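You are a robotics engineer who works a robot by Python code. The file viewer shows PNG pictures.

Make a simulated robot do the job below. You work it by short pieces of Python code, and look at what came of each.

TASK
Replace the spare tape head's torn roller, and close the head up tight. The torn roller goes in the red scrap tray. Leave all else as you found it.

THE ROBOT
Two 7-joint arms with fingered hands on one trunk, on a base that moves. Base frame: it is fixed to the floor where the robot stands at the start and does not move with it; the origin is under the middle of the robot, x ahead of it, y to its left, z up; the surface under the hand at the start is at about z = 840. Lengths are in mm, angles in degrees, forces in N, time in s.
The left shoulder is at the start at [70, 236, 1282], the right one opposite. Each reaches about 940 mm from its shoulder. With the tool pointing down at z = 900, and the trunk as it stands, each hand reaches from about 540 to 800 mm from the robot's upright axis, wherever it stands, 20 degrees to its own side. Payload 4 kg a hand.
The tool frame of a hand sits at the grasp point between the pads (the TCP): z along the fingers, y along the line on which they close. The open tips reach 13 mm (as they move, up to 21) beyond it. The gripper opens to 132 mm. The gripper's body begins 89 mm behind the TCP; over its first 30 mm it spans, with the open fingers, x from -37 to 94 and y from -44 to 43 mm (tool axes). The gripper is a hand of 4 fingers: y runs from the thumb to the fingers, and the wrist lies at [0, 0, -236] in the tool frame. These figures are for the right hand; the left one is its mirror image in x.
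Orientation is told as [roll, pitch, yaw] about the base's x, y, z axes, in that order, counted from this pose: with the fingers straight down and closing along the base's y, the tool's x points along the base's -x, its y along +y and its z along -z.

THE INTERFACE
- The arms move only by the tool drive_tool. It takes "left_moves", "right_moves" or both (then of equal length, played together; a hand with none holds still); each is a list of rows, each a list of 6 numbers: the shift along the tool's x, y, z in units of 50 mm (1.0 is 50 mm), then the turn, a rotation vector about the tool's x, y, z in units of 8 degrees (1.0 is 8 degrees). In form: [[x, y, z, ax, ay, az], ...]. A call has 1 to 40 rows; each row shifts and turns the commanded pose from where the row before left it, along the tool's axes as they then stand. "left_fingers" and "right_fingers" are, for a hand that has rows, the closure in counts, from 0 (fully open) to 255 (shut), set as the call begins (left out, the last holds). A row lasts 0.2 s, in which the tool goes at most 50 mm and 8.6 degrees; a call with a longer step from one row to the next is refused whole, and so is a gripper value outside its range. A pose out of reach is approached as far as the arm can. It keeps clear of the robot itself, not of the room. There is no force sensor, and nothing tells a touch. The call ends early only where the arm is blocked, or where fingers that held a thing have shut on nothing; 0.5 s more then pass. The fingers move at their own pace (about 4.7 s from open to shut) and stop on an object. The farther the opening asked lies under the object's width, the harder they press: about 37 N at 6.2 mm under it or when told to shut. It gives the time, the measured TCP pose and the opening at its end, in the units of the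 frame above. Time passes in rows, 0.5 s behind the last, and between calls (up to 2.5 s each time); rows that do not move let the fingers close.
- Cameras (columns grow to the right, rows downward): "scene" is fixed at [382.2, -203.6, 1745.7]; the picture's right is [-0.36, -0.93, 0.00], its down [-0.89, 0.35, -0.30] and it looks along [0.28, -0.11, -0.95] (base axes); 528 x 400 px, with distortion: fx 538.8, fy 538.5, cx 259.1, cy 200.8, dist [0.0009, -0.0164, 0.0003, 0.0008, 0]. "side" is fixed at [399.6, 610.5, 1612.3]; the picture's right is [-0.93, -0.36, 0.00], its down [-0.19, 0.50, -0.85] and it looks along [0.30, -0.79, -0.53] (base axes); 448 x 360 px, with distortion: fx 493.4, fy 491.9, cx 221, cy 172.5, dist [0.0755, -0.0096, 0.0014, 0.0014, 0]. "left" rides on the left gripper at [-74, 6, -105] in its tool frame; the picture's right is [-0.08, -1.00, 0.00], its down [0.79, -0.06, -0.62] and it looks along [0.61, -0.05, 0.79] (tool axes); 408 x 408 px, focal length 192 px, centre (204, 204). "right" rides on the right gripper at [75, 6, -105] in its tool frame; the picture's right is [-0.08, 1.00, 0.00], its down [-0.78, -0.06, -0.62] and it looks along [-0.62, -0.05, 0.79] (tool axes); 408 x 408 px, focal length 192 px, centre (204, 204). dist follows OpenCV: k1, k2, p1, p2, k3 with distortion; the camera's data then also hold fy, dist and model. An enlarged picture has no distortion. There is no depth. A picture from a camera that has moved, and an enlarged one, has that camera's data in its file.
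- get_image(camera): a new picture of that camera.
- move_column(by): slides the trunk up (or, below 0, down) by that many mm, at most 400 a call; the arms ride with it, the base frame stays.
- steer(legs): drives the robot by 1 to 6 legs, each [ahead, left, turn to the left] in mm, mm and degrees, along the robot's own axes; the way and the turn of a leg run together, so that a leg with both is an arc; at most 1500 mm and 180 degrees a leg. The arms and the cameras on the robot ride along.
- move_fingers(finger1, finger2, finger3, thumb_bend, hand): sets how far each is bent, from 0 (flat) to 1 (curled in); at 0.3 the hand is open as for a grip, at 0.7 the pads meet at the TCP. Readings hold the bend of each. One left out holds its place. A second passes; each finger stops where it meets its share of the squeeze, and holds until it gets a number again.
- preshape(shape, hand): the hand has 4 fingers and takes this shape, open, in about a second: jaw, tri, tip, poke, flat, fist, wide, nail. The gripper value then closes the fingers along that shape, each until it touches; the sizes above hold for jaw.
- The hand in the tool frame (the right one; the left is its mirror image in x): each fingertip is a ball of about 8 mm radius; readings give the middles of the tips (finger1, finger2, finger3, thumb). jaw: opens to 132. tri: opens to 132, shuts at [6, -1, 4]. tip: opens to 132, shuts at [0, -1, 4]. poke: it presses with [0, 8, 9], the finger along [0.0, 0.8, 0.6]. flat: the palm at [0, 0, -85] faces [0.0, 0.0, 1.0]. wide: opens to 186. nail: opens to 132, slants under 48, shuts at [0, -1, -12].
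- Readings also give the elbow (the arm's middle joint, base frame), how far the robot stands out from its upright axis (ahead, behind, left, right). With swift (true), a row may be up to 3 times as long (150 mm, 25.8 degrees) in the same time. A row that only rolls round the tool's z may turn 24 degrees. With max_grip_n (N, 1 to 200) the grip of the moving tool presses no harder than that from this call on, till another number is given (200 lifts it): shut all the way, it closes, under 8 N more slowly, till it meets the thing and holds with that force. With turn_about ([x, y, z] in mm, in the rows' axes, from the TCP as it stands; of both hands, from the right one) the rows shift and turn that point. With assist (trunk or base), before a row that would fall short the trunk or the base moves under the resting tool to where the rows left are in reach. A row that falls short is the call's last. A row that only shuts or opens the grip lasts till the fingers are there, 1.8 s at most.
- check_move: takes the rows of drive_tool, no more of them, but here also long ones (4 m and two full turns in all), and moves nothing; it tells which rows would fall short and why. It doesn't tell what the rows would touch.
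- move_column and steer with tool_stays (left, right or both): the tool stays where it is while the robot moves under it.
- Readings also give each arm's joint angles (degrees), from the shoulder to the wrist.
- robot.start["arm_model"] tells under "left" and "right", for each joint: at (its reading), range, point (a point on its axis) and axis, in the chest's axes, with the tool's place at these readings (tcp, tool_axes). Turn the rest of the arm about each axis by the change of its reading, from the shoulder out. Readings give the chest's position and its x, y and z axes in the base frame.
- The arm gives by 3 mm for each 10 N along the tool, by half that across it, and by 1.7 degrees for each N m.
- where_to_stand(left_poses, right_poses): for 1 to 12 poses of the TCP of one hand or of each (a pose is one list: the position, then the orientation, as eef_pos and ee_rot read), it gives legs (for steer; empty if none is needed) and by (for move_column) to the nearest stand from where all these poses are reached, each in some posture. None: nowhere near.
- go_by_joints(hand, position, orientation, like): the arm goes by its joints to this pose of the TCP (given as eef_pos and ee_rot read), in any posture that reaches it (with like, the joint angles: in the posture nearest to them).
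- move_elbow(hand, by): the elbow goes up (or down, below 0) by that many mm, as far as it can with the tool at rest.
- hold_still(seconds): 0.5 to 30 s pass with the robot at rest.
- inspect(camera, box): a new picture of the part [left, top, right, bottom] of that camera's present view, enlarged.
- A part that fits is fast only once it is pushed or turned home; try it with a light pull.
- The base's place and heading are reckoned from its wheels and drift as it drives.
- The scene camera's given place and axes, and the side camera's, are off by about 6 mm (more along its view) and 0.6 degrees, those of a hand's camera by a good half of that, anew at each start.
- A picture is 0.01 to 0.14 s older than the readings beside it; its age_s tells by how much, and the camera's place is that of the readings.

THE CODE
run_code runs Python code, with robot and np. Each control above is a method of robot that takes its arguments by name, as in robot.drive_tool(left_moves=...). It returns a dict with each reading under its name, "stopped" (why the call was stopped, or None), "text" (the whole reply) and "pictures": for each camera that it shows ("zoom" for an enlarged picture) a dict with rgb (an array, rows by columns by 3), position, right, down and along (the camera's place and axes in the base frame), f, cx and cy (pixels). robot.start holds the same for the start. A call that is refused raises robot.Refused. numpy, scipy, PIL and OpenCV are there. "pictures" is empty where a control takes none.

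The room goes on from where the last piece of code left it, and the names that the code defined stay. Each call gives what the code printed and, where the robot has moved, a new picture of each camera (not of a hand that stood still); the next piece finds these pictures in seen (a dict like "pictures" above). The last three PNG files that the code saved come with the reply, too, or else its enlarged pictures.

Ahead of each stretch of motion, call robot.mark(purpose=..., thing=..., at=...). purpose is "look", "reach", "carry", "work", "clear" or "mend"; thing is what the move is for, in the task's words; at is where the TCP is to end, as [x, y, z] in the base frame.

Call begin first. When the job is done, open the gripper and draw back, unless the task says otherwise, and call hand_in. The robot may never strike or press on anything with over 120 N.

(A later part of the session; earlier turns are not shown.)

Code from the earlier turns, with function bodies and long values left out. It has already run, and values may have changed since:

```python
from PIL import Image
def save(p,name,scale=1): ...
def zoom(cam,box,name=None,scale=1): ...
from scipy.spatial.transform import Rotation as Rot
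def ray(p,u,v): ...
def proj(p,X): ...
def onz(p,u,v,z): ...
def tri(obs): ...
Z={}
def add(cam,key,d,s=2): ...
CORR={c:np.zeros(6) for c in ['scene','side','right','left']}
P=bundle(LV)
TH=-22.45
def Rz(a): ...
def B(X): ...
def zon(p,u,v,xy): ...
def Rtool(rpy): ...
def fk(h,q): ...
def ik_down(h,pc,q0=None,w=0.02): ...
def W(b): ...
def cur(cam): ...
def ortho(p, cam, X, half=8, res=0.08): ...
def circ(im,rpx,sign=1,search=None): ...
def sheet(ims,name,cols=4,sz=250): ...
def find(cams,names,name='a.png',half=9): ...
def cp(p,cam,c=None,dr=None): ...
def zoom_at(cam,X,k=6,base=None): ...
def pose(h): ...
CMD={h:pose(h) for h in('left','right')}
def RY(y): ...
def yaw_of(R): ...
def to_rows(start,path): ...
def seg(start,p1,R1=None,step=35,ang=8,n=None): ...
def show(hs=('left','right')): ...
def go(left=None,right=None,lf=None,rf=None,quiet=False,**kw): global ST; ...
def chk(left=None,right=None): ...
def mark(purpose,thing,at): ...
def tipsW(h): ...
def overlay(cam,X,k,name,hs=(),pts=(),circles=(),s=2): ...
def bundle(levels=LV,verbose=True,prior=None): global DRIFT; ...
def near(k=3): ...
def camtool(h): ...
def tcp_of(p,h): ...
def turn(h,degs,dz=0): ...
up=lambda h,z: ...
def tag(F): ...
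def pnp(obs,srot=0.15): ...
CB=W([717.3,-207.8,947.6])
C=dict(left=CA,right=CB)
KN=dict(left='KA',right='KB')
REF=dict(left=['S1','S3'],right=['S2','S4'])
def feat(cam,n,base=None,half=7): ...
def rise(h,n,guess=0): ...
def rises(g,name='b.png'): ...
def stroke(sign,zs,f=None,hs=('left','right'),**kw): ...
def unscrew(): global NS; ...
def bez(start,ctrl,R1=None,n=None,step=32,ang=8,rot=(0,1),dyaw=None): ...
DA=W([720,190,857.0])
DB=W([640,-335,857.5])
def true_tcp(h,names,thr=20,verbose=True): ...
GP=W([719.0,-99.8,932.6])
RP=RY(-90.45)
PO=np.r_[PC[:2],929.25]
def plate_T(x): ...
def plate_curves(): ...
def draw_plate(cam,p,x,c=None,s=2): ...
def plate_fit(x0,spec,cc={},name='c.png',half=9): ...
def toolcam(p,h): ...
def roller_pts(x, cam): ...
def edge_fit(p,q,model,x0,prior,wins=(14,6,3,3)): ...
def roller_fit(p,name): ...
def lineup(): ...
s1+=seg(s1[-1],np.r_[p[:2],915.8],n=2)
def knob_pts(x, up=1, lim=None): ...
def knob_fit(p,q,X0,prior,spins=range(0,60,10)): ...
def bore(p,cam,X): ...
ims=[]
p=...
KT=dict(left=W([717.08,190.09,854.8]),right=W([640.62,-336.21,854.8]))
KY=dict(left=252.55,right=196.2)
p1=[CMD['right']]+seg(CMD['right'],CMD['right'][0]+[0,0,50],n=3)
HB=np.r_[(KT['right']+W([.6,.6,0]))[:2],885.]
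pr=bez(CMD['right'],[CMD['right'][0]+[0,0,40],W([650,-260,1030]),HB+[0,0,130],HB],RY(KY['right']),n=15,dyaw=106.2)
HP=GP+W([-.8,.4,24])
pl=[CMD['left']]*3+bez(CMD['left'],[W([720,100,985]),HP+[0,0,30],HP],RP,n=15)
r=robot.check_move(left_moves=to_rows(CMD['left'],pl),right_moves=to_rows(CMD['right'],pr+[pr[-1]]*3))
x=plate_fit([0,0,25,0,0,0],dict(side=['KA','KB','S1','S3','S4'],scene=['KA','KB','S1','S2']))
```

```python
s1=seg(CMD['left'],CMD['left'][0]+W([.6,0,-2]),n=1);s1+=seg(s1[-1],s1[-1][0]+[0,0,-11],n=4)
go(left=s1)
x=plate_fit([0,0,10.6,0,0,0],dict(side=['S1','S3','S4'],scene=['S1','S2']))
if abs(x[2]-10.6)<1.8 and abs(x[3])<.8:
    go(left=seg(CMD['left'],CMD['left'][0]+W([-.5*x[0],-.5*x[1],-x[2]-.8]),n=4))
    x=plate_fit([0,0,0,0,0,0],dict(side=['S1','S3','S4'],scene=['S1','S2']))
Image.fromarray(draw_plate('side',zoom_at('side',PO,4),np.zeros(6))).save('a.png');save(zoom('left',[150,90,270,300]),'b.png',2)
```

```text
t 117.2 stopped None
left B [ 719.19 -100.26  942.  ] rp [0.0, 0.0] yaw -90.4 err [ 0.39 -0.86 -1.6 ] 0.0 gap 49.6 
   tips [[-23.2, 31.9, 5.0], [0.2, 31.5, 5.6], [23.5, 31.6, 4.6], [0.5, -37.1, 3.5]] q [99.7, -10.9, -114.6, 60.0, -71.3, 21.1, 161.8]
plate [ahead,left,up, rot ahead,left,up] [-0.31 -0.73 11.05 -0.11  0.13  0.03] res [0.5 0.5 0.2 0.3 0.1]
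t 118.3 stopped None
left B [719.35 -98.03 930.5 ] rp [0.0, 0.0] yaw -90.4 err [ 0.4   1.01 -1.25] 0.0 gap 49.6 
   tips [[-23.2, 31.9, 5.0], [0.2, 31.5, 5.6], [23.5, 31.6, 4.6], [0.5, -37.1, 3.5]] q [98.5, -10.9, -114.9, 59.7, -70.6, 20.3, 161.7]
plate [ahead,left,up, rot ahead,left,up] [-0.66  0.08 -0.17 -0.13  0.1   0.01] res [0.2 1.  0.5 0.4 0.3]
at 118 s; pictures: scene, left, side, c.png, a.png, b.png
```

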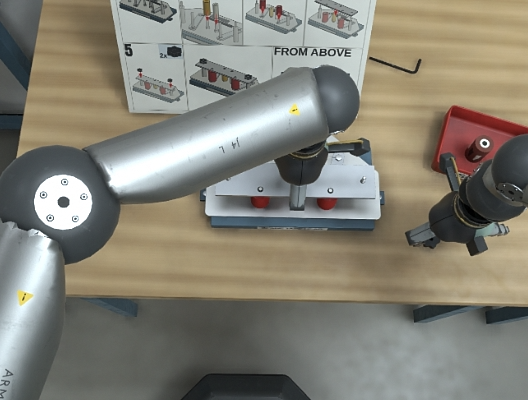

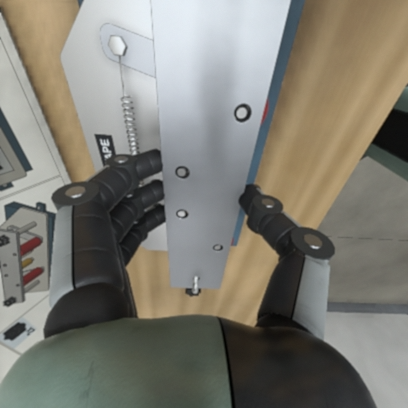

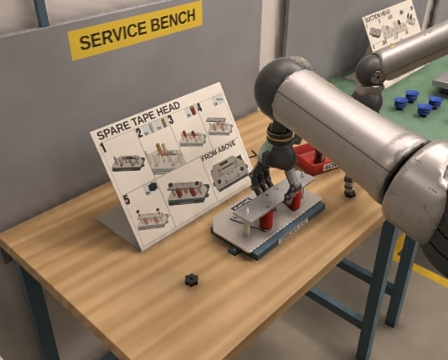

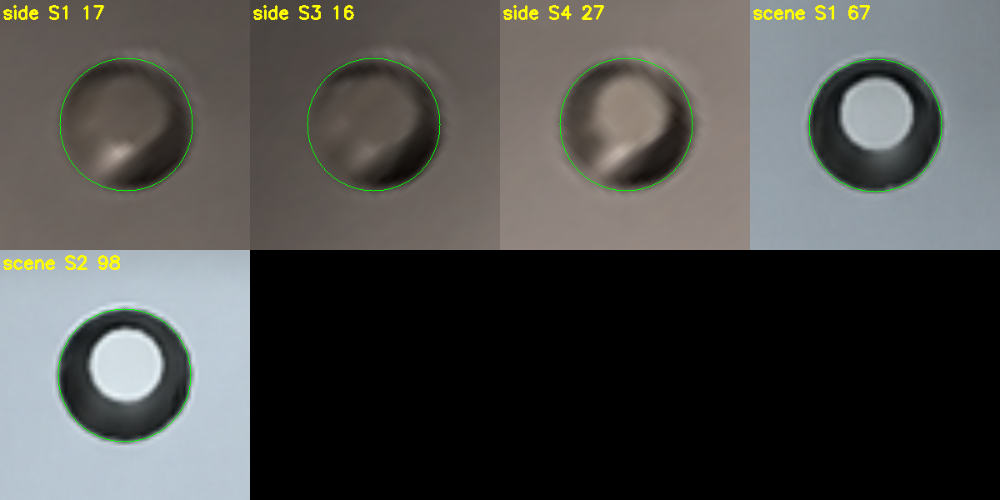

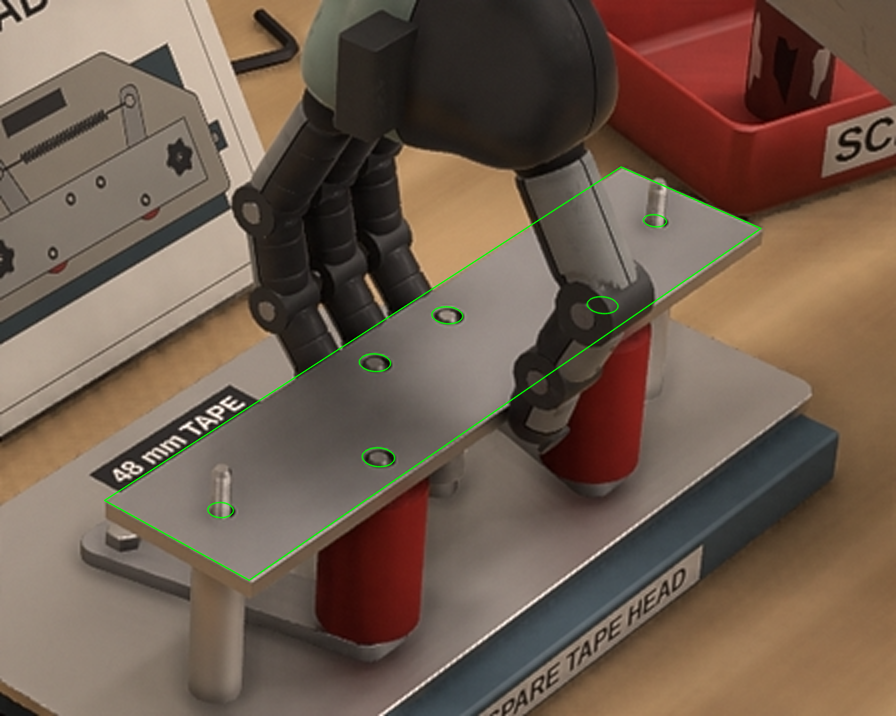

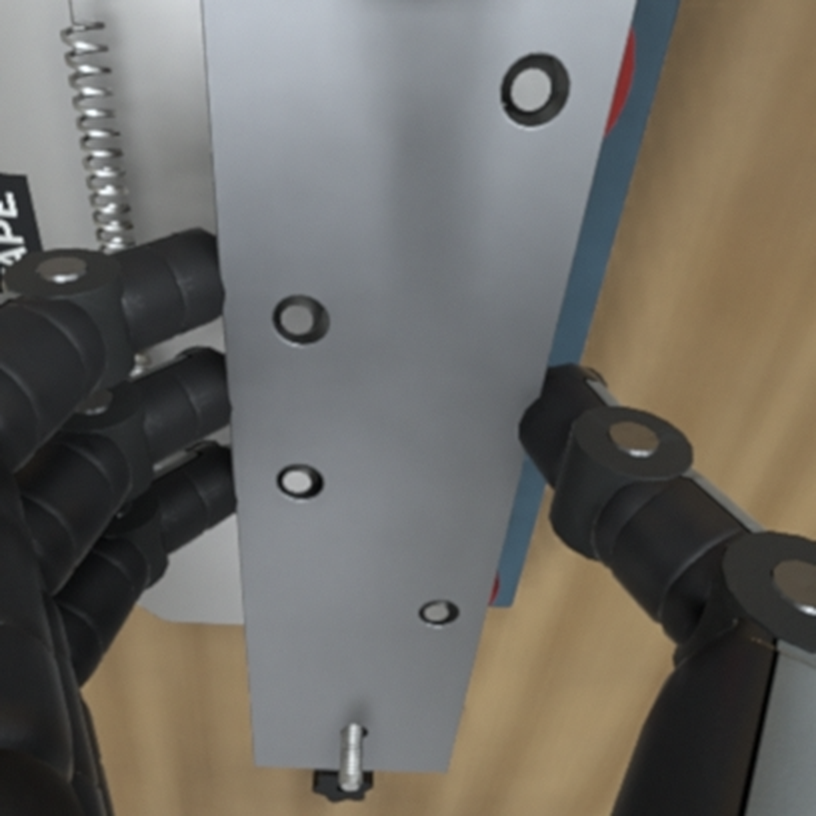

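```python
p1=[CMD['left']]+seg(CMD['left'],CMD['left'][0]+[0,0,40],n=3)
mark('clear','cover plate of the tape head',p1[-1][0]);go(left=p1,lf=105)
HA=np.r_[(KT['left']+W([1.0,0,0]))[:2],885.]
mark('reach','knobs of the tape head',np.r_[HA[:2],858])
ST=robot.preshape(shape='tip',hand='left')
pl=bez(CMD['left'],[W([719,-50,1010]),HA+[0,0,130],HA+[0,0,90],HA],RY(KY['left']),n=14)
print([B(p).round(0).tolist() for p,_ in pl])
go(left=pl,lf=163)
KBOX=dict(left=[167,158,235,226],right=[165,158,233,226])
def knob_in_hand(h,z0,name=None,spin=None,tilt=1.):
    t,R=pose(h);p=zoom_at(h,t+R@[0,-.7,z0],6);q=toolcam(p,h);t,R=tcp_of(p,h);X=R.T@(bore(p,h,t+R@[0,-.7,z0])-t)
    best=None
    for s in ([0] if spin is None else spin):
        r=edge_fit(p,q,knob_pts,np.r_[X,0,0,s],np.array([3,3,3,tilt,tilt,30]),wins=(14,9,5,3,3))
        if best is None or r[1]<best[1]: best=r
    x,e,v=best
    if name: Image.fromarray(v).save(name)
    print(h,'knob top in tool',x[:3],'tilt',x[3:5],'spin',round(x[5],1),'err',round(e,2));return x
kl=knob_in_hand('left',29,'a.png');kr=knob_in_hand('right',29.5,'b.png')
x=plate_fit([0,0,0,0,0,0],dict(scene=['S1','S2','S3','S4']))
```

```text
t 120.6 stopped None
left B [719.41 -98.43 969.4 ] rp [0.0, 0.0] yaw -90.4 err [ 0.46  0.6  -2.35] 0.0 gap 76.6 
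   tips [[-22.4, 47.4, 4.1], [0.2, 47.2, 4.7], [22.9, 47.6, 4.6], [0.1, -48.1, 4.3]] q [102.1, -9.9, -112.3, 60.9, -73.9, 21.9, 161.2]
[[719.0, -87.0, 979.0], [719.0, -60.0, 988.0], [719.0, -32.0, 993.0], [719.0, -5.0, 997.0], [719.0, 24.0, 999.0], [719.0, 52.0, 999.0], [718.0, 80.0, 997.0], [718.0, 108.0, 994.0], [718.0, 135.0, 987.0], [718.0, 160.0, 974.0], [718.0, 179.0, 954.0], [718.0, 188.0, 927.0], [718.0, 190.0, 899.0], [718.0, 190.0, 885.0]]
t 125.4 stopped None
left B [717.62 190.8  882.9 ] rp [-0.3, 0.1] yaw -107.5 err [-0.46  0.71 -2.1 ] -0.1 gap 46.1 
   tips [[-22.6, 103.3, -12.9], [0.0, 30.1, 4.9], [22.2, 103.3, -12.7], [0.2, -32.9, 3.8]] q [100.9, 28.9, -124.0, 88.4, -61.7, 10.1, 131.7]
left knob top in tool [ 0.72  2.8  27.48] tilt [-0.39 -0.48] spin -0.2 err 0.57
right knob top in tool [ 2.24  0.65 29.16] tilt [-0.17  0.61] spin -0.1 err 0.34
plate [ahead,left,up, rot ahead,left,up] [-0.52  0.16 -0.55  0.07 -0.14  0.08] res [0.1 0.1 0.3 0.3]
at 125 s; pictures: scene, left, side, a.png, b.png, c.png
```

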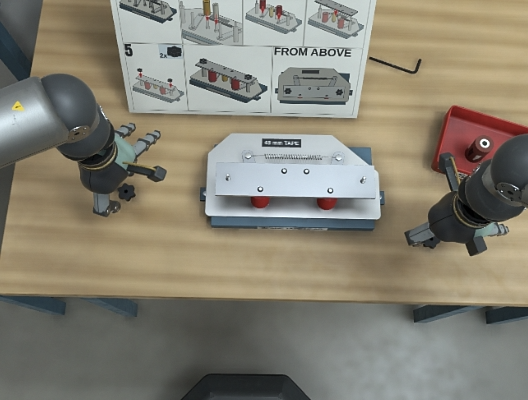

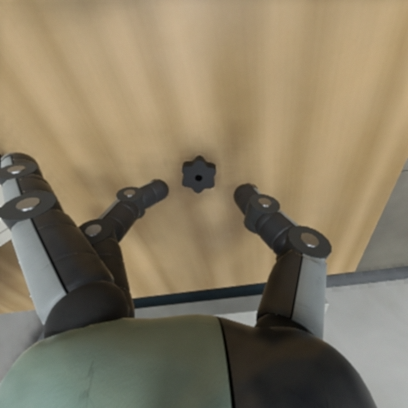

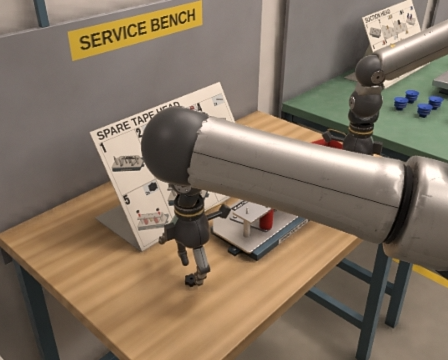

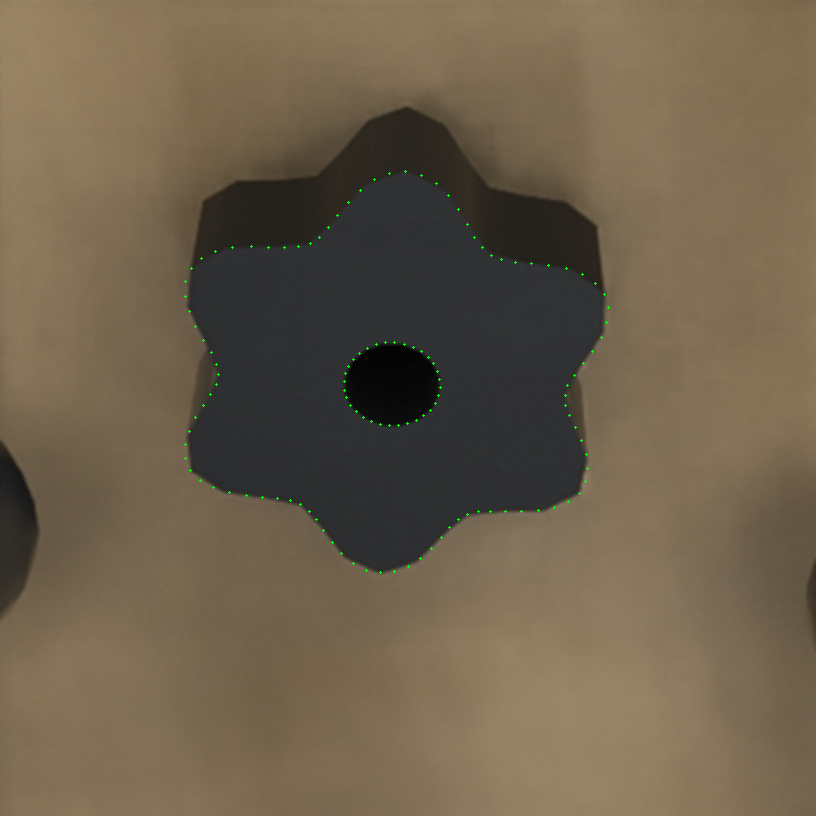

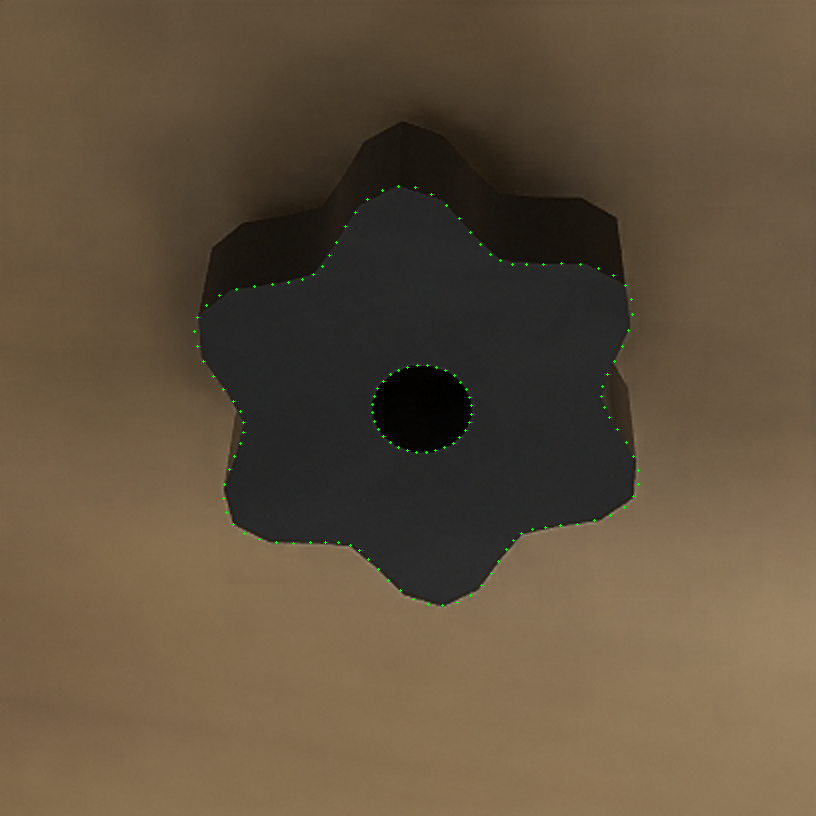

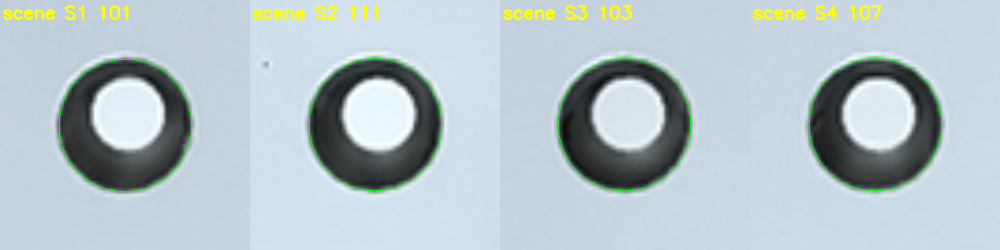

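```python
for k,h,s in(('kl','left',17),('kr','right',13)):
    x,e,v=edge_fit(Z[k],toolcam(Z[k],h),knob_pts,np.r_[0,-.5,2,0,0,s],np.array([3,3,3,3,3,30]),wins=(14,9,5,3,3));print('earlier grip',h,x,e)
tg={h:CMD[h][0]+CMD[h][1]@(k[:3]-np.array(w)) for h,k,w in(('left',kl,[0,-.3,1.8]),('right',kr,[.5,-.6,1.8]))}
go(left=seg(CMD['left'],tg['left'],n=3),right=seg(CMD['right'],tg['right'],n=3))
kl=knob_in_hand('left',2,'a.png');kr=knob_in_hand('right',2,'b.png')
if max(abs(kl[0]),abs(kr[0]-.5))<1.5 and max(abs(kl[2]-1.8),abs(kr[2]-1.8))<1.3:
    go(left=[CMD['left']],right=[CMD['right']],lf=222,rf=222,max_grip_n=18)
    kl=knob_in_hand('left',2,'a.png',tilt=5);kr=knob_in_hand('right',2,'b.png',tilt=5)
```

```text
earlier grip left [-0.12  0.65  1.1   1.9  -0.91 15.79] 0.5204198384656288
earlier grip right [ 2.41 -0.31  1.02  0.3   0.52 13.77] 0.45833557094113203
t 126.4 stopped None
left B [720.41 189.03 857.2 ] rp [-0.3, 0.1] yaw -107.5 err [-0.85 -0.82 -2.12] -0.1 gap 46.1 
   tips [[-22.6, 103.3, -12.9], [0.0, 30.1, 4.9], [22.2, 103.3, -12.7], [0.2, -32.9, 3.8]] q [97.8, 27.7, -124.3, 85.4, -60.0, 9.1, 130.5]
right B [ 642.31 -336.84  857.4 ] rp [-0.1, -0.1] yaw -164.0 err [-0.92 -0.52 -0.24] -0.2 gap 49.3 
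   tips [[23.0, 102.3, -12.0], [0.3, 31.8, 4.9], [-22.8, 101.5, -12.1], [0.8, -33.0, 3.1]] q [102.2, 50.0, -128.5, 102.7, -59.9, 1.6, -145.6]
left knob top in tool [-0.24 -1.7   2.5 ] tilt [-0.32 -0.45] spin -0.3 err 0.65
right knob top in tool [-0.33 -1.99  2.04] tilt [-0.17  0.16] spin -0.1 err 0.44
t 127.7 stopped None
left B [720.   188.97 857.3 ] rp [-0.3, 0.1] yaw -107.5 err [-1.26 -0.88 -2.02] -0.1 gap 26.8 
   tips [[-23.4, 93.5, -4.5], [-0.1, 20.5, 4.4], [23.0, 94.1, -3.4], [-0.3, -20.8, 3.4]] q [97.8, 27.8, -124.3, 85.4, -60.0, 9.1, 130.5]
right B [ 642.09 -336.83  857.7 ] rp [-0.2, -0.1] yaw -164.0 err [-1.15 -0.51  0.06] -0.2 gap 28.0 
   tips [[22.7, 95.3, -4.2], [0.4, 18.7, 3.3], [-23.4, 93.9, -5.8], [0.0, -20.8, 3.2]] q [102.3, 50.1, -128.5, 102.8, -59.9, 1.5, -145.6]
left knob top in tool [1.24 0.83 2.14] tilt [1.19 0.72] spin -3.0 err 0.65
right knob top in tool [-1.34 -0.45  1.04] tilt [0.16 0.13] spin -0.1 err 0.46
at 128 s; pictures: scene, right, left, side, a.png, b.png
```

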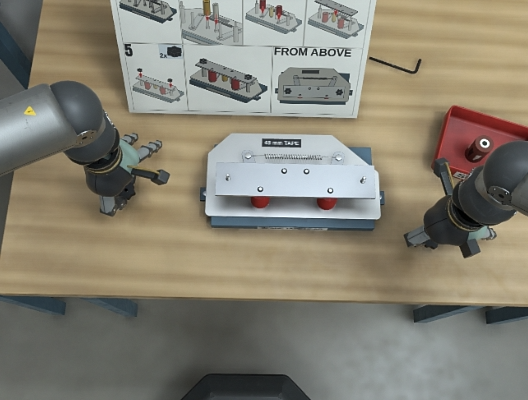

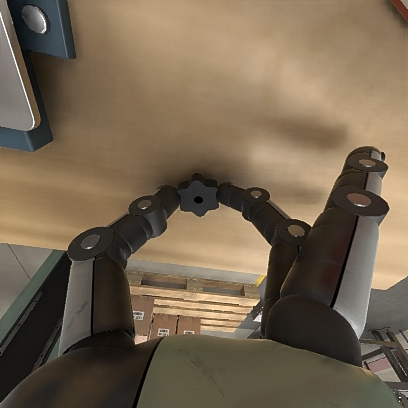

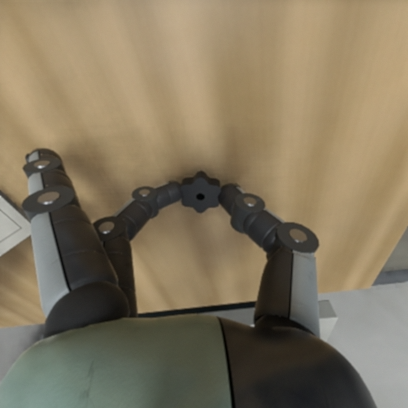

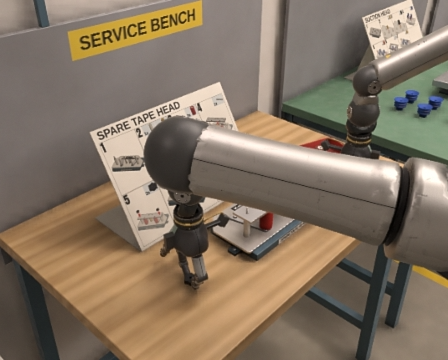

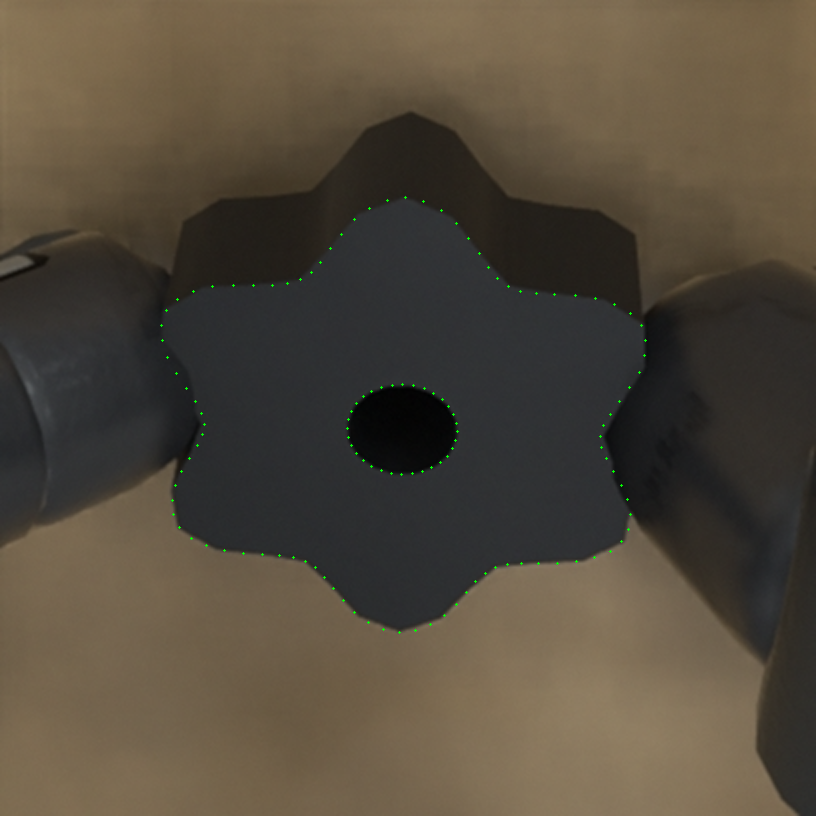

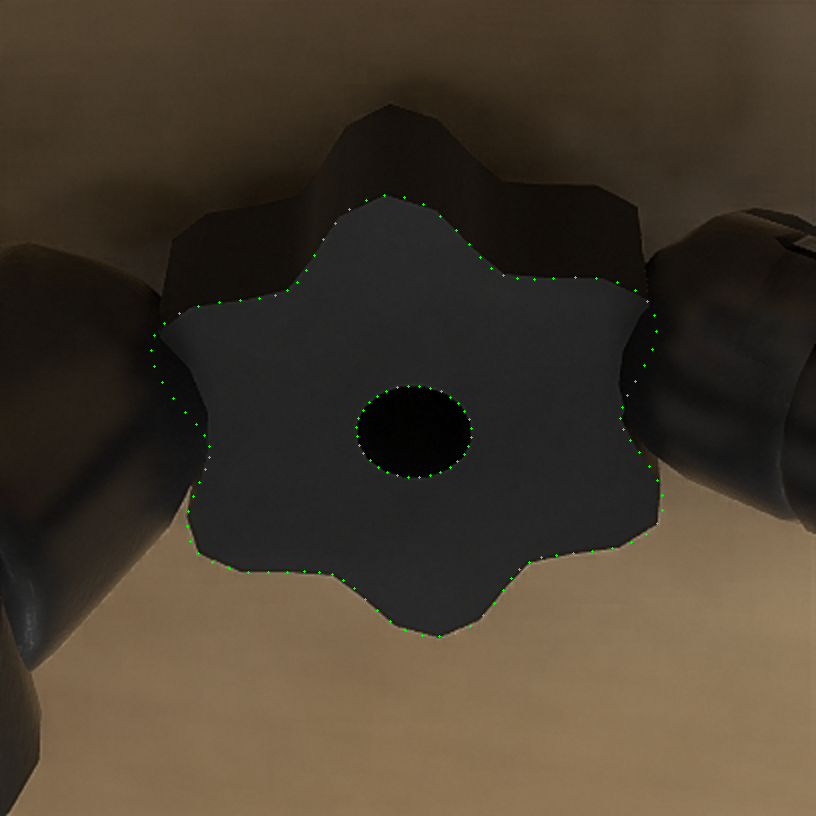

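```python
Y1=dict(left=270,right=210)
hv={h:np.r_[(C[h]-RY(Y1[h])@np.r_[k[:2],0])[:2],z] for h,k,z in(('left',kl,968.5),('right',kr,966.5))}
paths={h:bez(CMD[h],[CMD[h][0]+[0,0,110],CMD[h][0]+[0,0,145],hv[h]+[0,0,45],hv[h]+[0,0,30],hv[h]],RY(Y1[h]),n=11) for h in hv}
for h in paths: print([B(p).round(0).tolist() for p,_ in paths[h]])
mark('carry','knobs of the tape head',CB+[0,0,4]);go(**paths)
def kline(h,name=None,spin=None):
    t,R,c=true_tcp(h,REF[h]+(['S4'] if h=='left' else ['S3']),thr=30,verbose=False);x=knob_in_hand(h,1.7,name,spin,tilt=5)
    Rk=Rot.from_rotvec(np.radians([x[3],x[4],0])).as_matrix();top=t+R@x[:3];bot=top+R@Rk@[0,0,15]
    print('   true-cmd',B(t-CMD[h][0]),'top-stud',B(top-P[KN[h]]),'bottom-stud',B(bot-P[KN[h]]));return top-P[KN[h]],bot-P[KN[h]],x
E={h:kline(h,n) for h,n in(('left','a.png'),('right','b.png'))}
overlay('side',P['KA']+[0,0,10],6,'c.png',[],[P['KA'],P['KA']+E['left'][0]]);
```

```text
[[721.0, 190.0, 874.0], [721.0, 189.0, 904.0], [721.0, 183.0, 933.0], [721.0, 169.0, 958.0], [721.0, 147.0, 977.0], [720.0, 120.0, 989.0], [720.0, 91.0, 996.0], [719.0, 62.0, 999.0], [719.0, 33.0, 997.0], [718.0, 8.0, 983.0], [718.0, 6.0, 968.0]]
[[643.0, -336.0, 871.0], [644.0, -336.0, 898.0], [645.0, -333.0, 924.0], [649.0, -326.0, 949.0], [657.0, -312.0, 970.0], [669.0, -293.0, 985.0], [681.0, -271.0, 993.0], [695.0, -249.0, 997.0], [708.0, -226.0, 995.0], [718.0, -209.0, 980.0], [719.0, -208.0, 966.0]]
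t 130.4 stopped None
left B [717.69   6.03 967.1 ] rp [-0.1, 0.1] yaw -90.1 err [-0.38  0.07 -1.4 ] -0.1 gap 26.8 
   tips [[-23.3, 79.4, 4.0], [-0.1, 21.2, 4.9], [23.7, 79.5, 2.2], [-0.4, -21.4, 3.2]] q [103.9, 7.2, -112.5, 78.9, -72.3, 17.3, 161.6]
right B [ 718.75 -208.64  966.3 ] rp [0.0, 0.2] yaw -150.2 err [ 0.06 -1.12 -0.2 ] -0.2 gap 27.6 
   tips [[23.5, 87.5, -0.4], [0.4, 18.7, 3.3], [-23.0, 78.4, 3.3], [0.0, -20.8, 3.2]] q [109.4, 29.7, -120.6, 92.5, -68.3, 15.5, -148.4]
left knob top in tool [0.25 0.75 1.44] tilt [ 0.83 -0.53] spin -2.0 err 0.56
   true-cmd [-1.04  0.1  -1.55] top-stud [ 0.03 -1.52 21.12] bottom-stud [-0.27 -1.59  6.12]
right knob top in tool [-1.26 -0.37  0.92] tilt [0.33 0.4 ] spin -0.1 err 0.38
   true-cmd [-0.66 -1.8  -0.91] top-stud [ 0.09 -0.92 20.26] bottom-stud [ 0.14 -0.76  5.26]
at 130 s; pictures: scene, right, left, side, a.png, b.png, c.png
```

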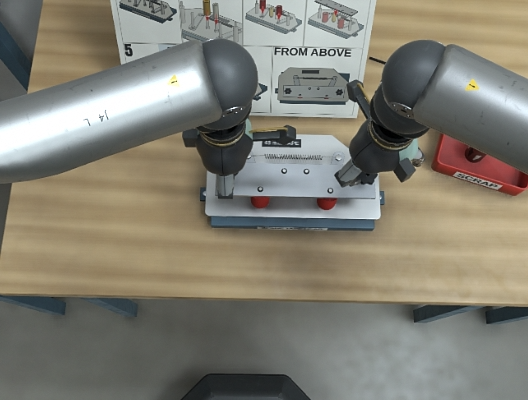

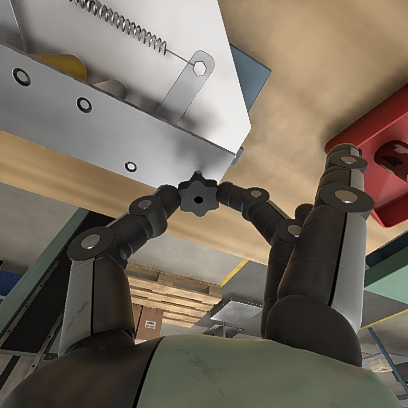

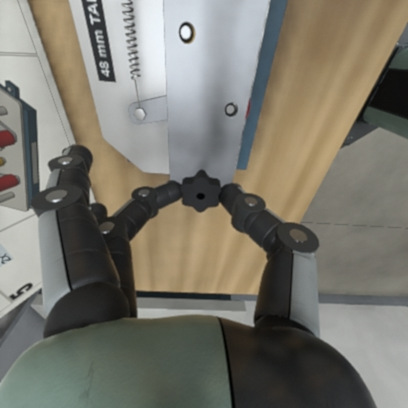

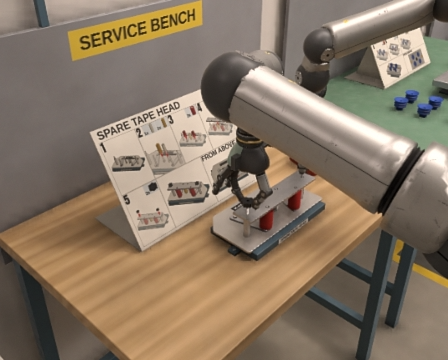

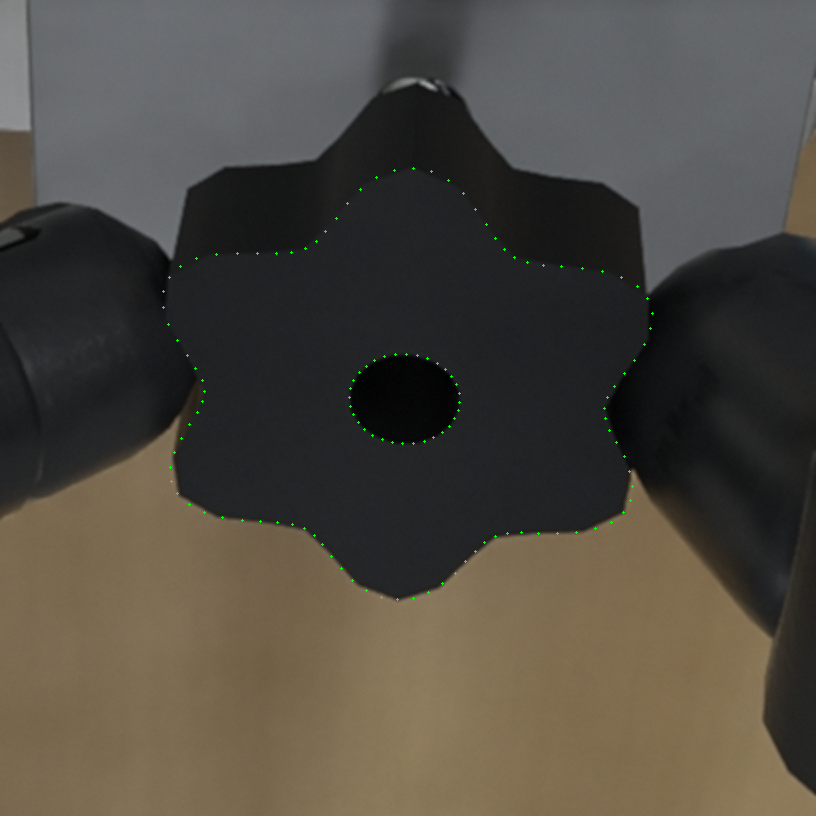

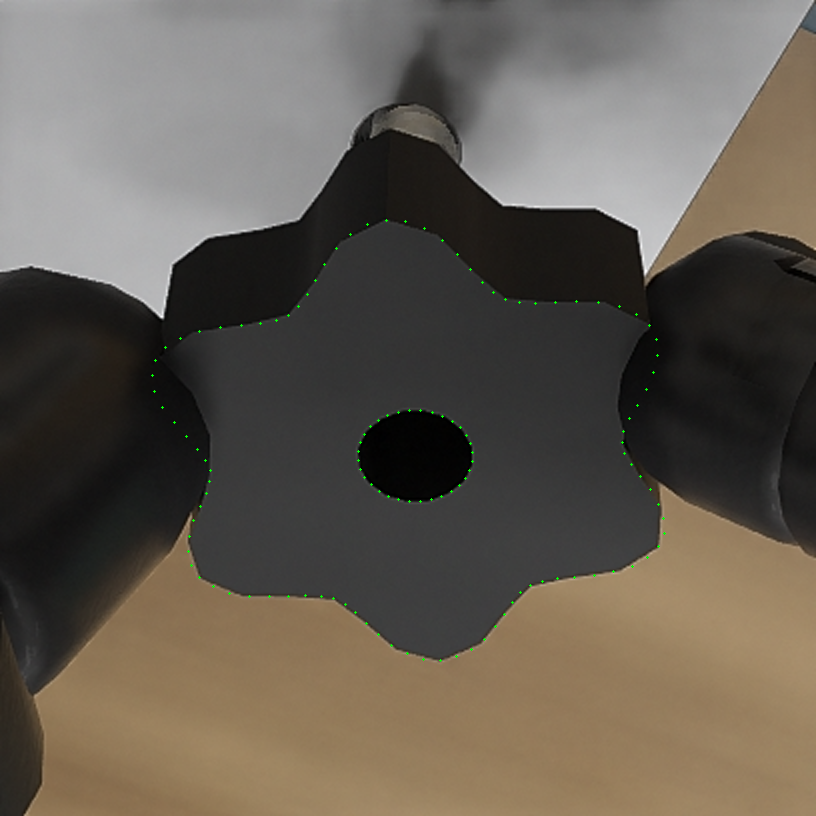

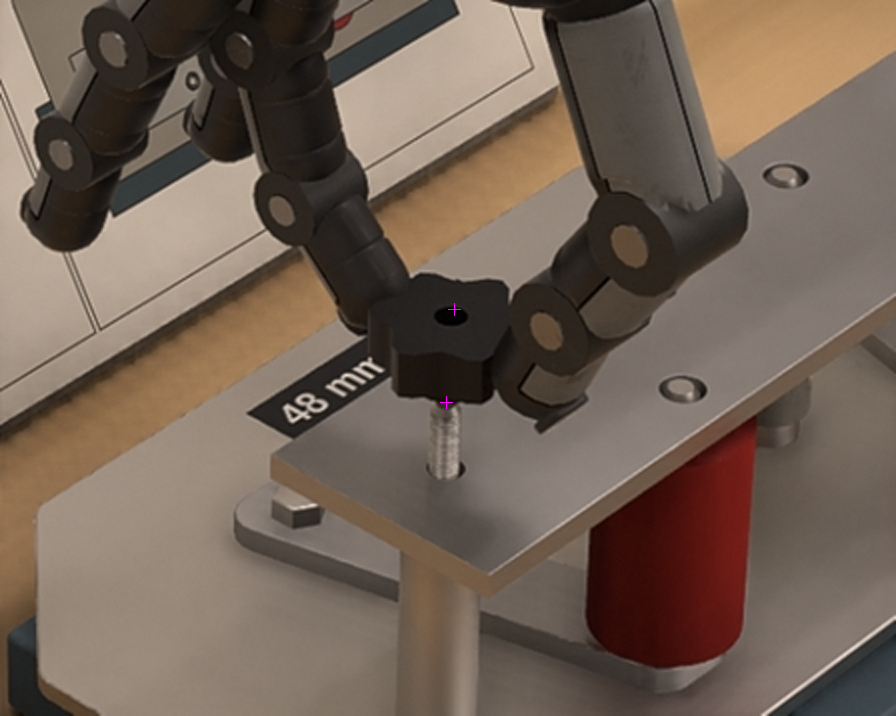

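```python
go(left=seg(CMD['left'],CMD['left'][0]+W([.1,.8,-3.2]),n=2),right=seg(CMD['right'],CMD['right'][0]+W([.1,1.0,-3.2]),n=2))
E={h:kline(h,n) for h,n in(('left','a.png'),('right','b.png'))}
def ktri(h,cam,top):
    X=P[KN[h]]+top;t,R,c=true_tcp(h,REF[h],thr=30,verbose=False);o=cp(cur(h),h,CORR[h]+c)['position']
    p=zoom_at(cam,X,6);Y=bore(p,cam,X);o2=cp(p,cam)['position']
    d1=(X-o)/np.linalg.norm(X-o);d2=(Y-o2)/np.linalg.norm(Y-o2);s=np.linalg.lstsq(np.c_[d1,-d2],Y-X,rcond=None)[0]
    A,Bb=X+s[0]*d1,Y+s[1]*d2;print(h,'triangulated top-stud',B((A+Bb)/2-P[KN[h]]),'miss',np.linalg.norm(A-Bb).round(2));return (A+Bb)/2-P[KN[h]]
eL=ktri('left','side',E['left'][0])
overlay('scene',P['KB']+[0,0,10],6,'c.png',[],[P['KB']+E['right'][0]],[(P['KB']+E['right'][0],16),(P['KB']+E['right'][0],12)]);
```

```text
t 131.2 stopped None
left B [720.3    5.48 964.1 ] rp [-0.1, 0.1] yaw -90.1 err [ 2.13 -1.28 -1.2 ] -0.1 gap 26.8 
   tips [[-23.3, 79.4, 4.0], [-0.1, 21.2, 4.9], [23.7, 79.5, 2.2], [-0.4, -21.4, 3.2]] q [103.5, 7.0, -112.6, 78.6, -72.0, 17.0, 161.4]
right B [ 719.2  -207.37  962.7 ] rp [0.0, 0.1] yaw -150.2 err [ 0.41 -0.85 -0.6 ] -0.2 gap 27.6 
   tips [[23.5, 87.5, -0.4], [0.4, 18.7, 3.3], [-23.0, 78.4, 3.3], [0.0, -20.8, 3.2]] q [109.0, 29.4, -120.7, 92.1, -68.1, 15.4, -148.4]
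left knob top in tool [0.22 0.74 1.39] tilt [ 0.97 -0.67] spin -2.1 err 0.57
   true-cmd [-0.19 -1.05 -2.  ] top-stud [ 0.98 -1.89 17.51] bottom-stud [ 0.63 -2.    2.51]
right knob top in tool [-1.18 -0.37  0.81] tilt [0.37 0.45] spin -0.0 err 0.41
   true-cmd [-0.26 -1.52 -1.05] top-stud [ 0.67  0.41 17.03] bottom-stud [0.71 0.57 2.03]
left triangulated top-stud [ 0.93 -1.09 16.4 ] miss 0.02
at 131 s; pictures: scene, right, left, side, a.png, b.png, c.png
```

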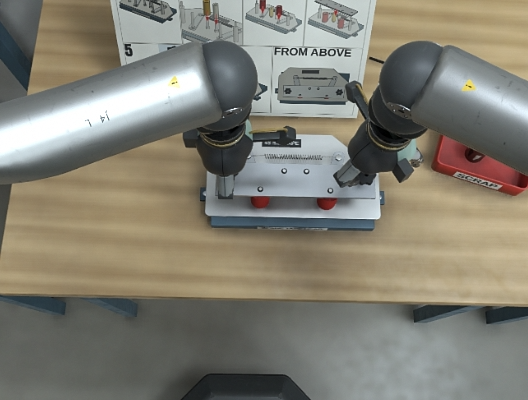

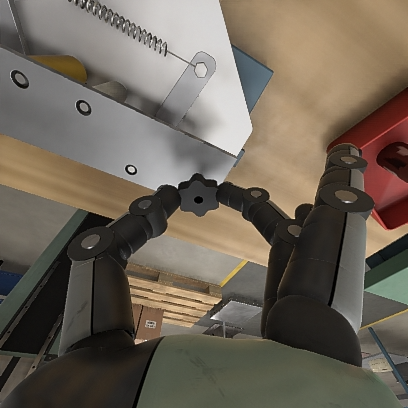

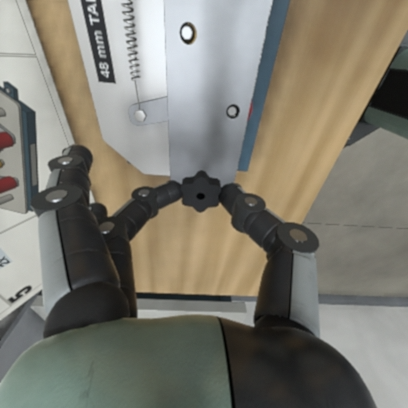

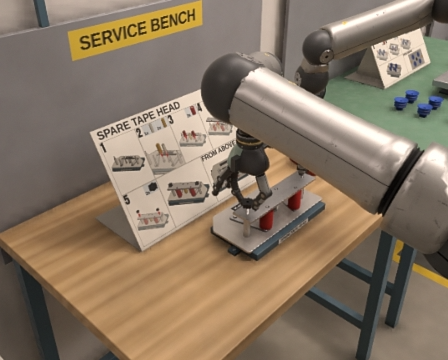

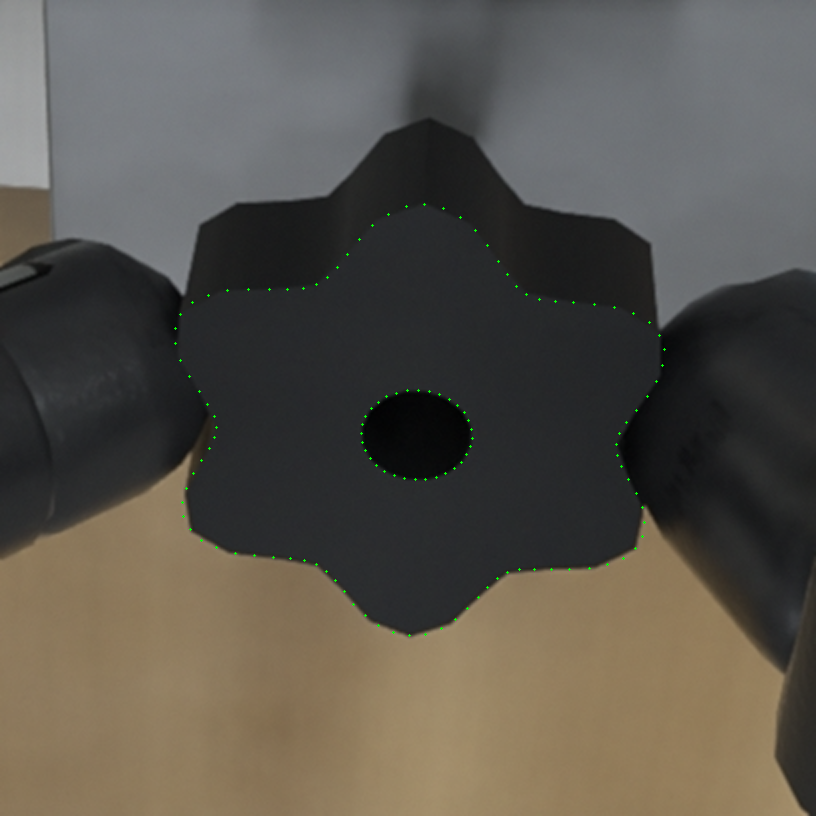

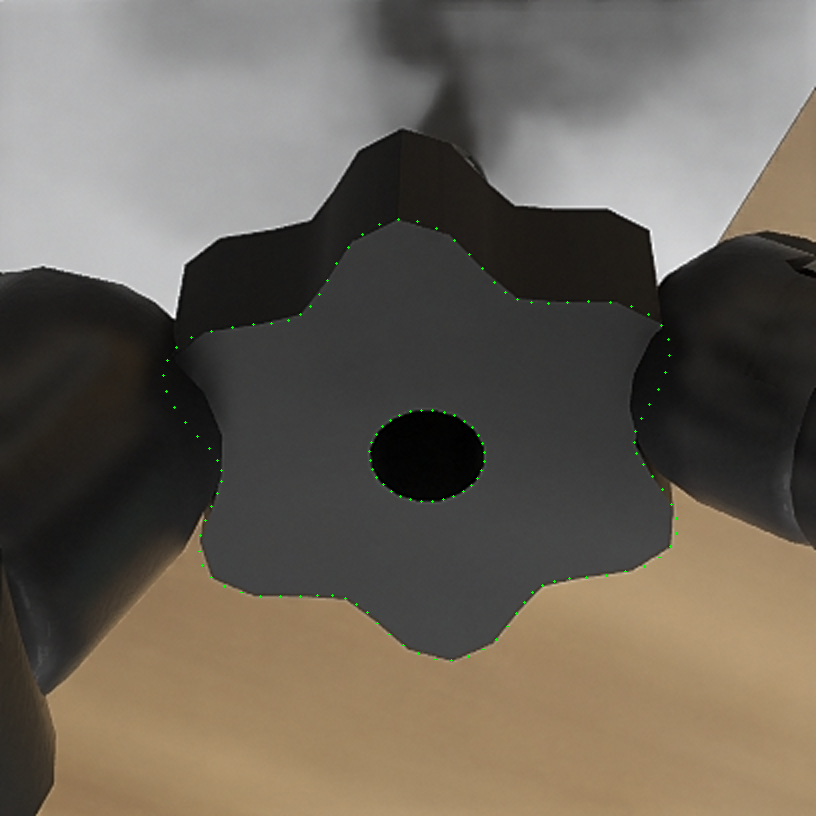

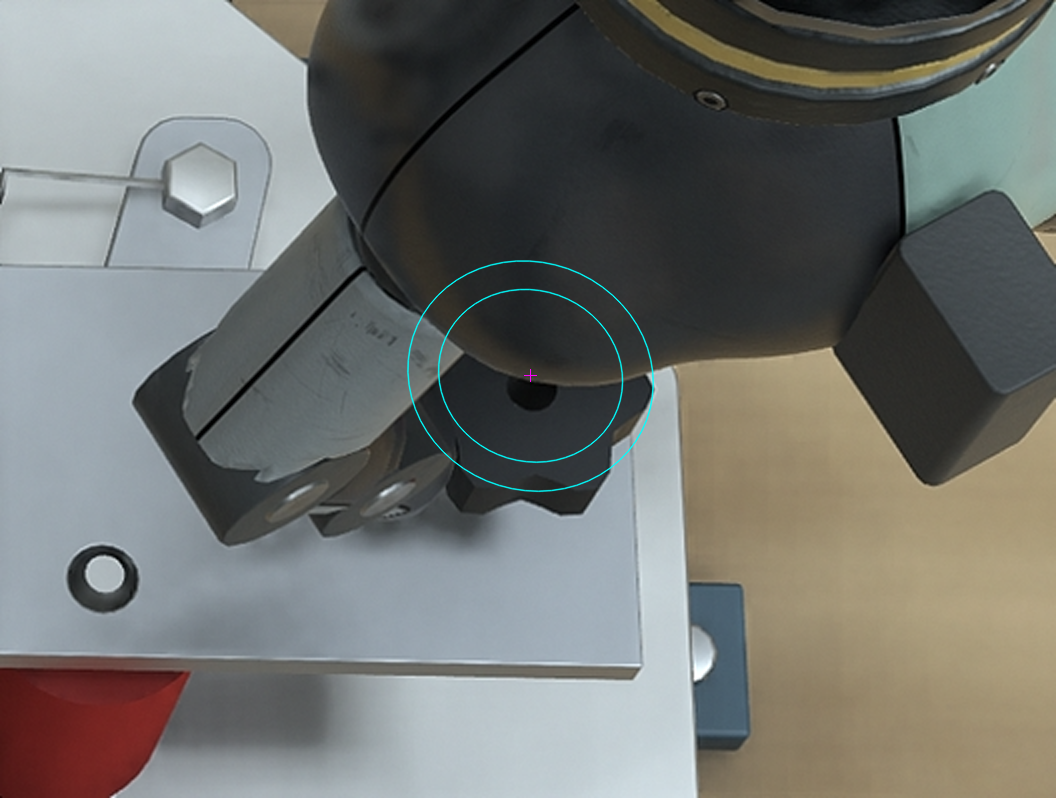

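```python
go(left=seg(CMD['left'],CMD['left'][0]+W([-.6,1.1,-.7]),n=1),right=seg(CMD['right'],CMD['right'][0]+W([.2,.1,-1]),n=1),quiet=True)
E={h:kline(h) for h in C};eL=ktri('left','side',E['left'][0]);eR=ktri('right','scene',E['right'][0])
if np.hypot(*eL[:2])<.9 and np.hypot(*eR[:2])<.9:
    go(left=seg(CMD['left'],CMD['left'][0]+np.r_[-.4*eL[:2],-7],n=4),right=seg(CMD['right'],CMD['right'][0]+np.r_[-.4*eR[:2],-6],n=4))
    E={h:kline(h,n) for h,n in(('left','a.png'),('right','b.png'))};eL=ktri('left','side',E['left'][0]);eR=ktri('right','scene',E['right'][0])
overlay('side',P['KA']+[0,0,10],6,'c.png');
```

```text
left knob top in tool [0.28 0.74 1.48] tilt [ 1.11 -0.54] spin -2.2 err 0.56
   true-cmd [-0.21 -0.78 -2.1 ] top-stud [ 0.35 -0.47 16.62] bottom-stud [-0.04 -0.59  1.62]
right knob top in tool [-1.4  -0.38  1.1 ] tilt [0.39 0.26] spin -0.1 err 0.48
   true-cmd [-0.43 -1.13 -1.25] top-stud [ 0.5   0.8  15.54] bottom-stud [0.5  0.95 0.54]
left triangulated top-stud [ 0.28  0.22 15.63] miss 0.07
right triangulated top-stud [-0.09  0.4  14.71] miss 0.32
t 133.0 stopped None
left B [717.38   8.6  956.3 ] rp [0.0, 0.1] yaw -90.1 err [-0.07  0.84 -1.3 ] -0.1 gap 26.9 
   tips [[-23.3, 79.4, 4.0], [-0.1, 21.2, 4.9], [23.7, 79.5, 2.2], [-0.4, -21.4, 3.2]] q [102.7, 7.4, -112.7, 79.2, -71.5, 16.0, 161.7]
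right B [ 718.2  -207.57  956.8 ] rp [0.0, 0.1] yaw -150.1 err [-0.83 -0.99  0.5 ] -0.1 gap 27.6 
   tips [[23.5, 87.5, -0.4], [0.4, 18.7, 3.3], [-23.0, 78.4, 3.3], [0.0, -20.8, 3.2]] q [108.3, 29.3, -120.9, 92.0, -67.6, 14.9, -148.4]
left knob top in tool [0.31 0.92 1.39] tilt [ 0.36 -3.24] spin -2.3 err 0.58
   true-cmd [-1.04 -0.35 -2.52] top-stud [-0.41 -0.1   9.29] bottom-stud [-0.58 -0.89 -5.68]
right knob top in tool [-1.39 -0.39  1.09] tilt [0.29 0.24] spin -0.1 err 0.38
   true-cmd [-0.48 -1.62 -0.74] top-stud [ 0.5   0.16 10.06] bottom-stud [ 0.52  0.26 -4.94]
left triangulated top-stud [-0.49  0.8   8.03] miss 0.08
right triangulated top-stud [-0.16 -0.21  9.12] miss 0.19
at 133 s; pictures: scene, right, left, side, a.png, b.png, c.png
```

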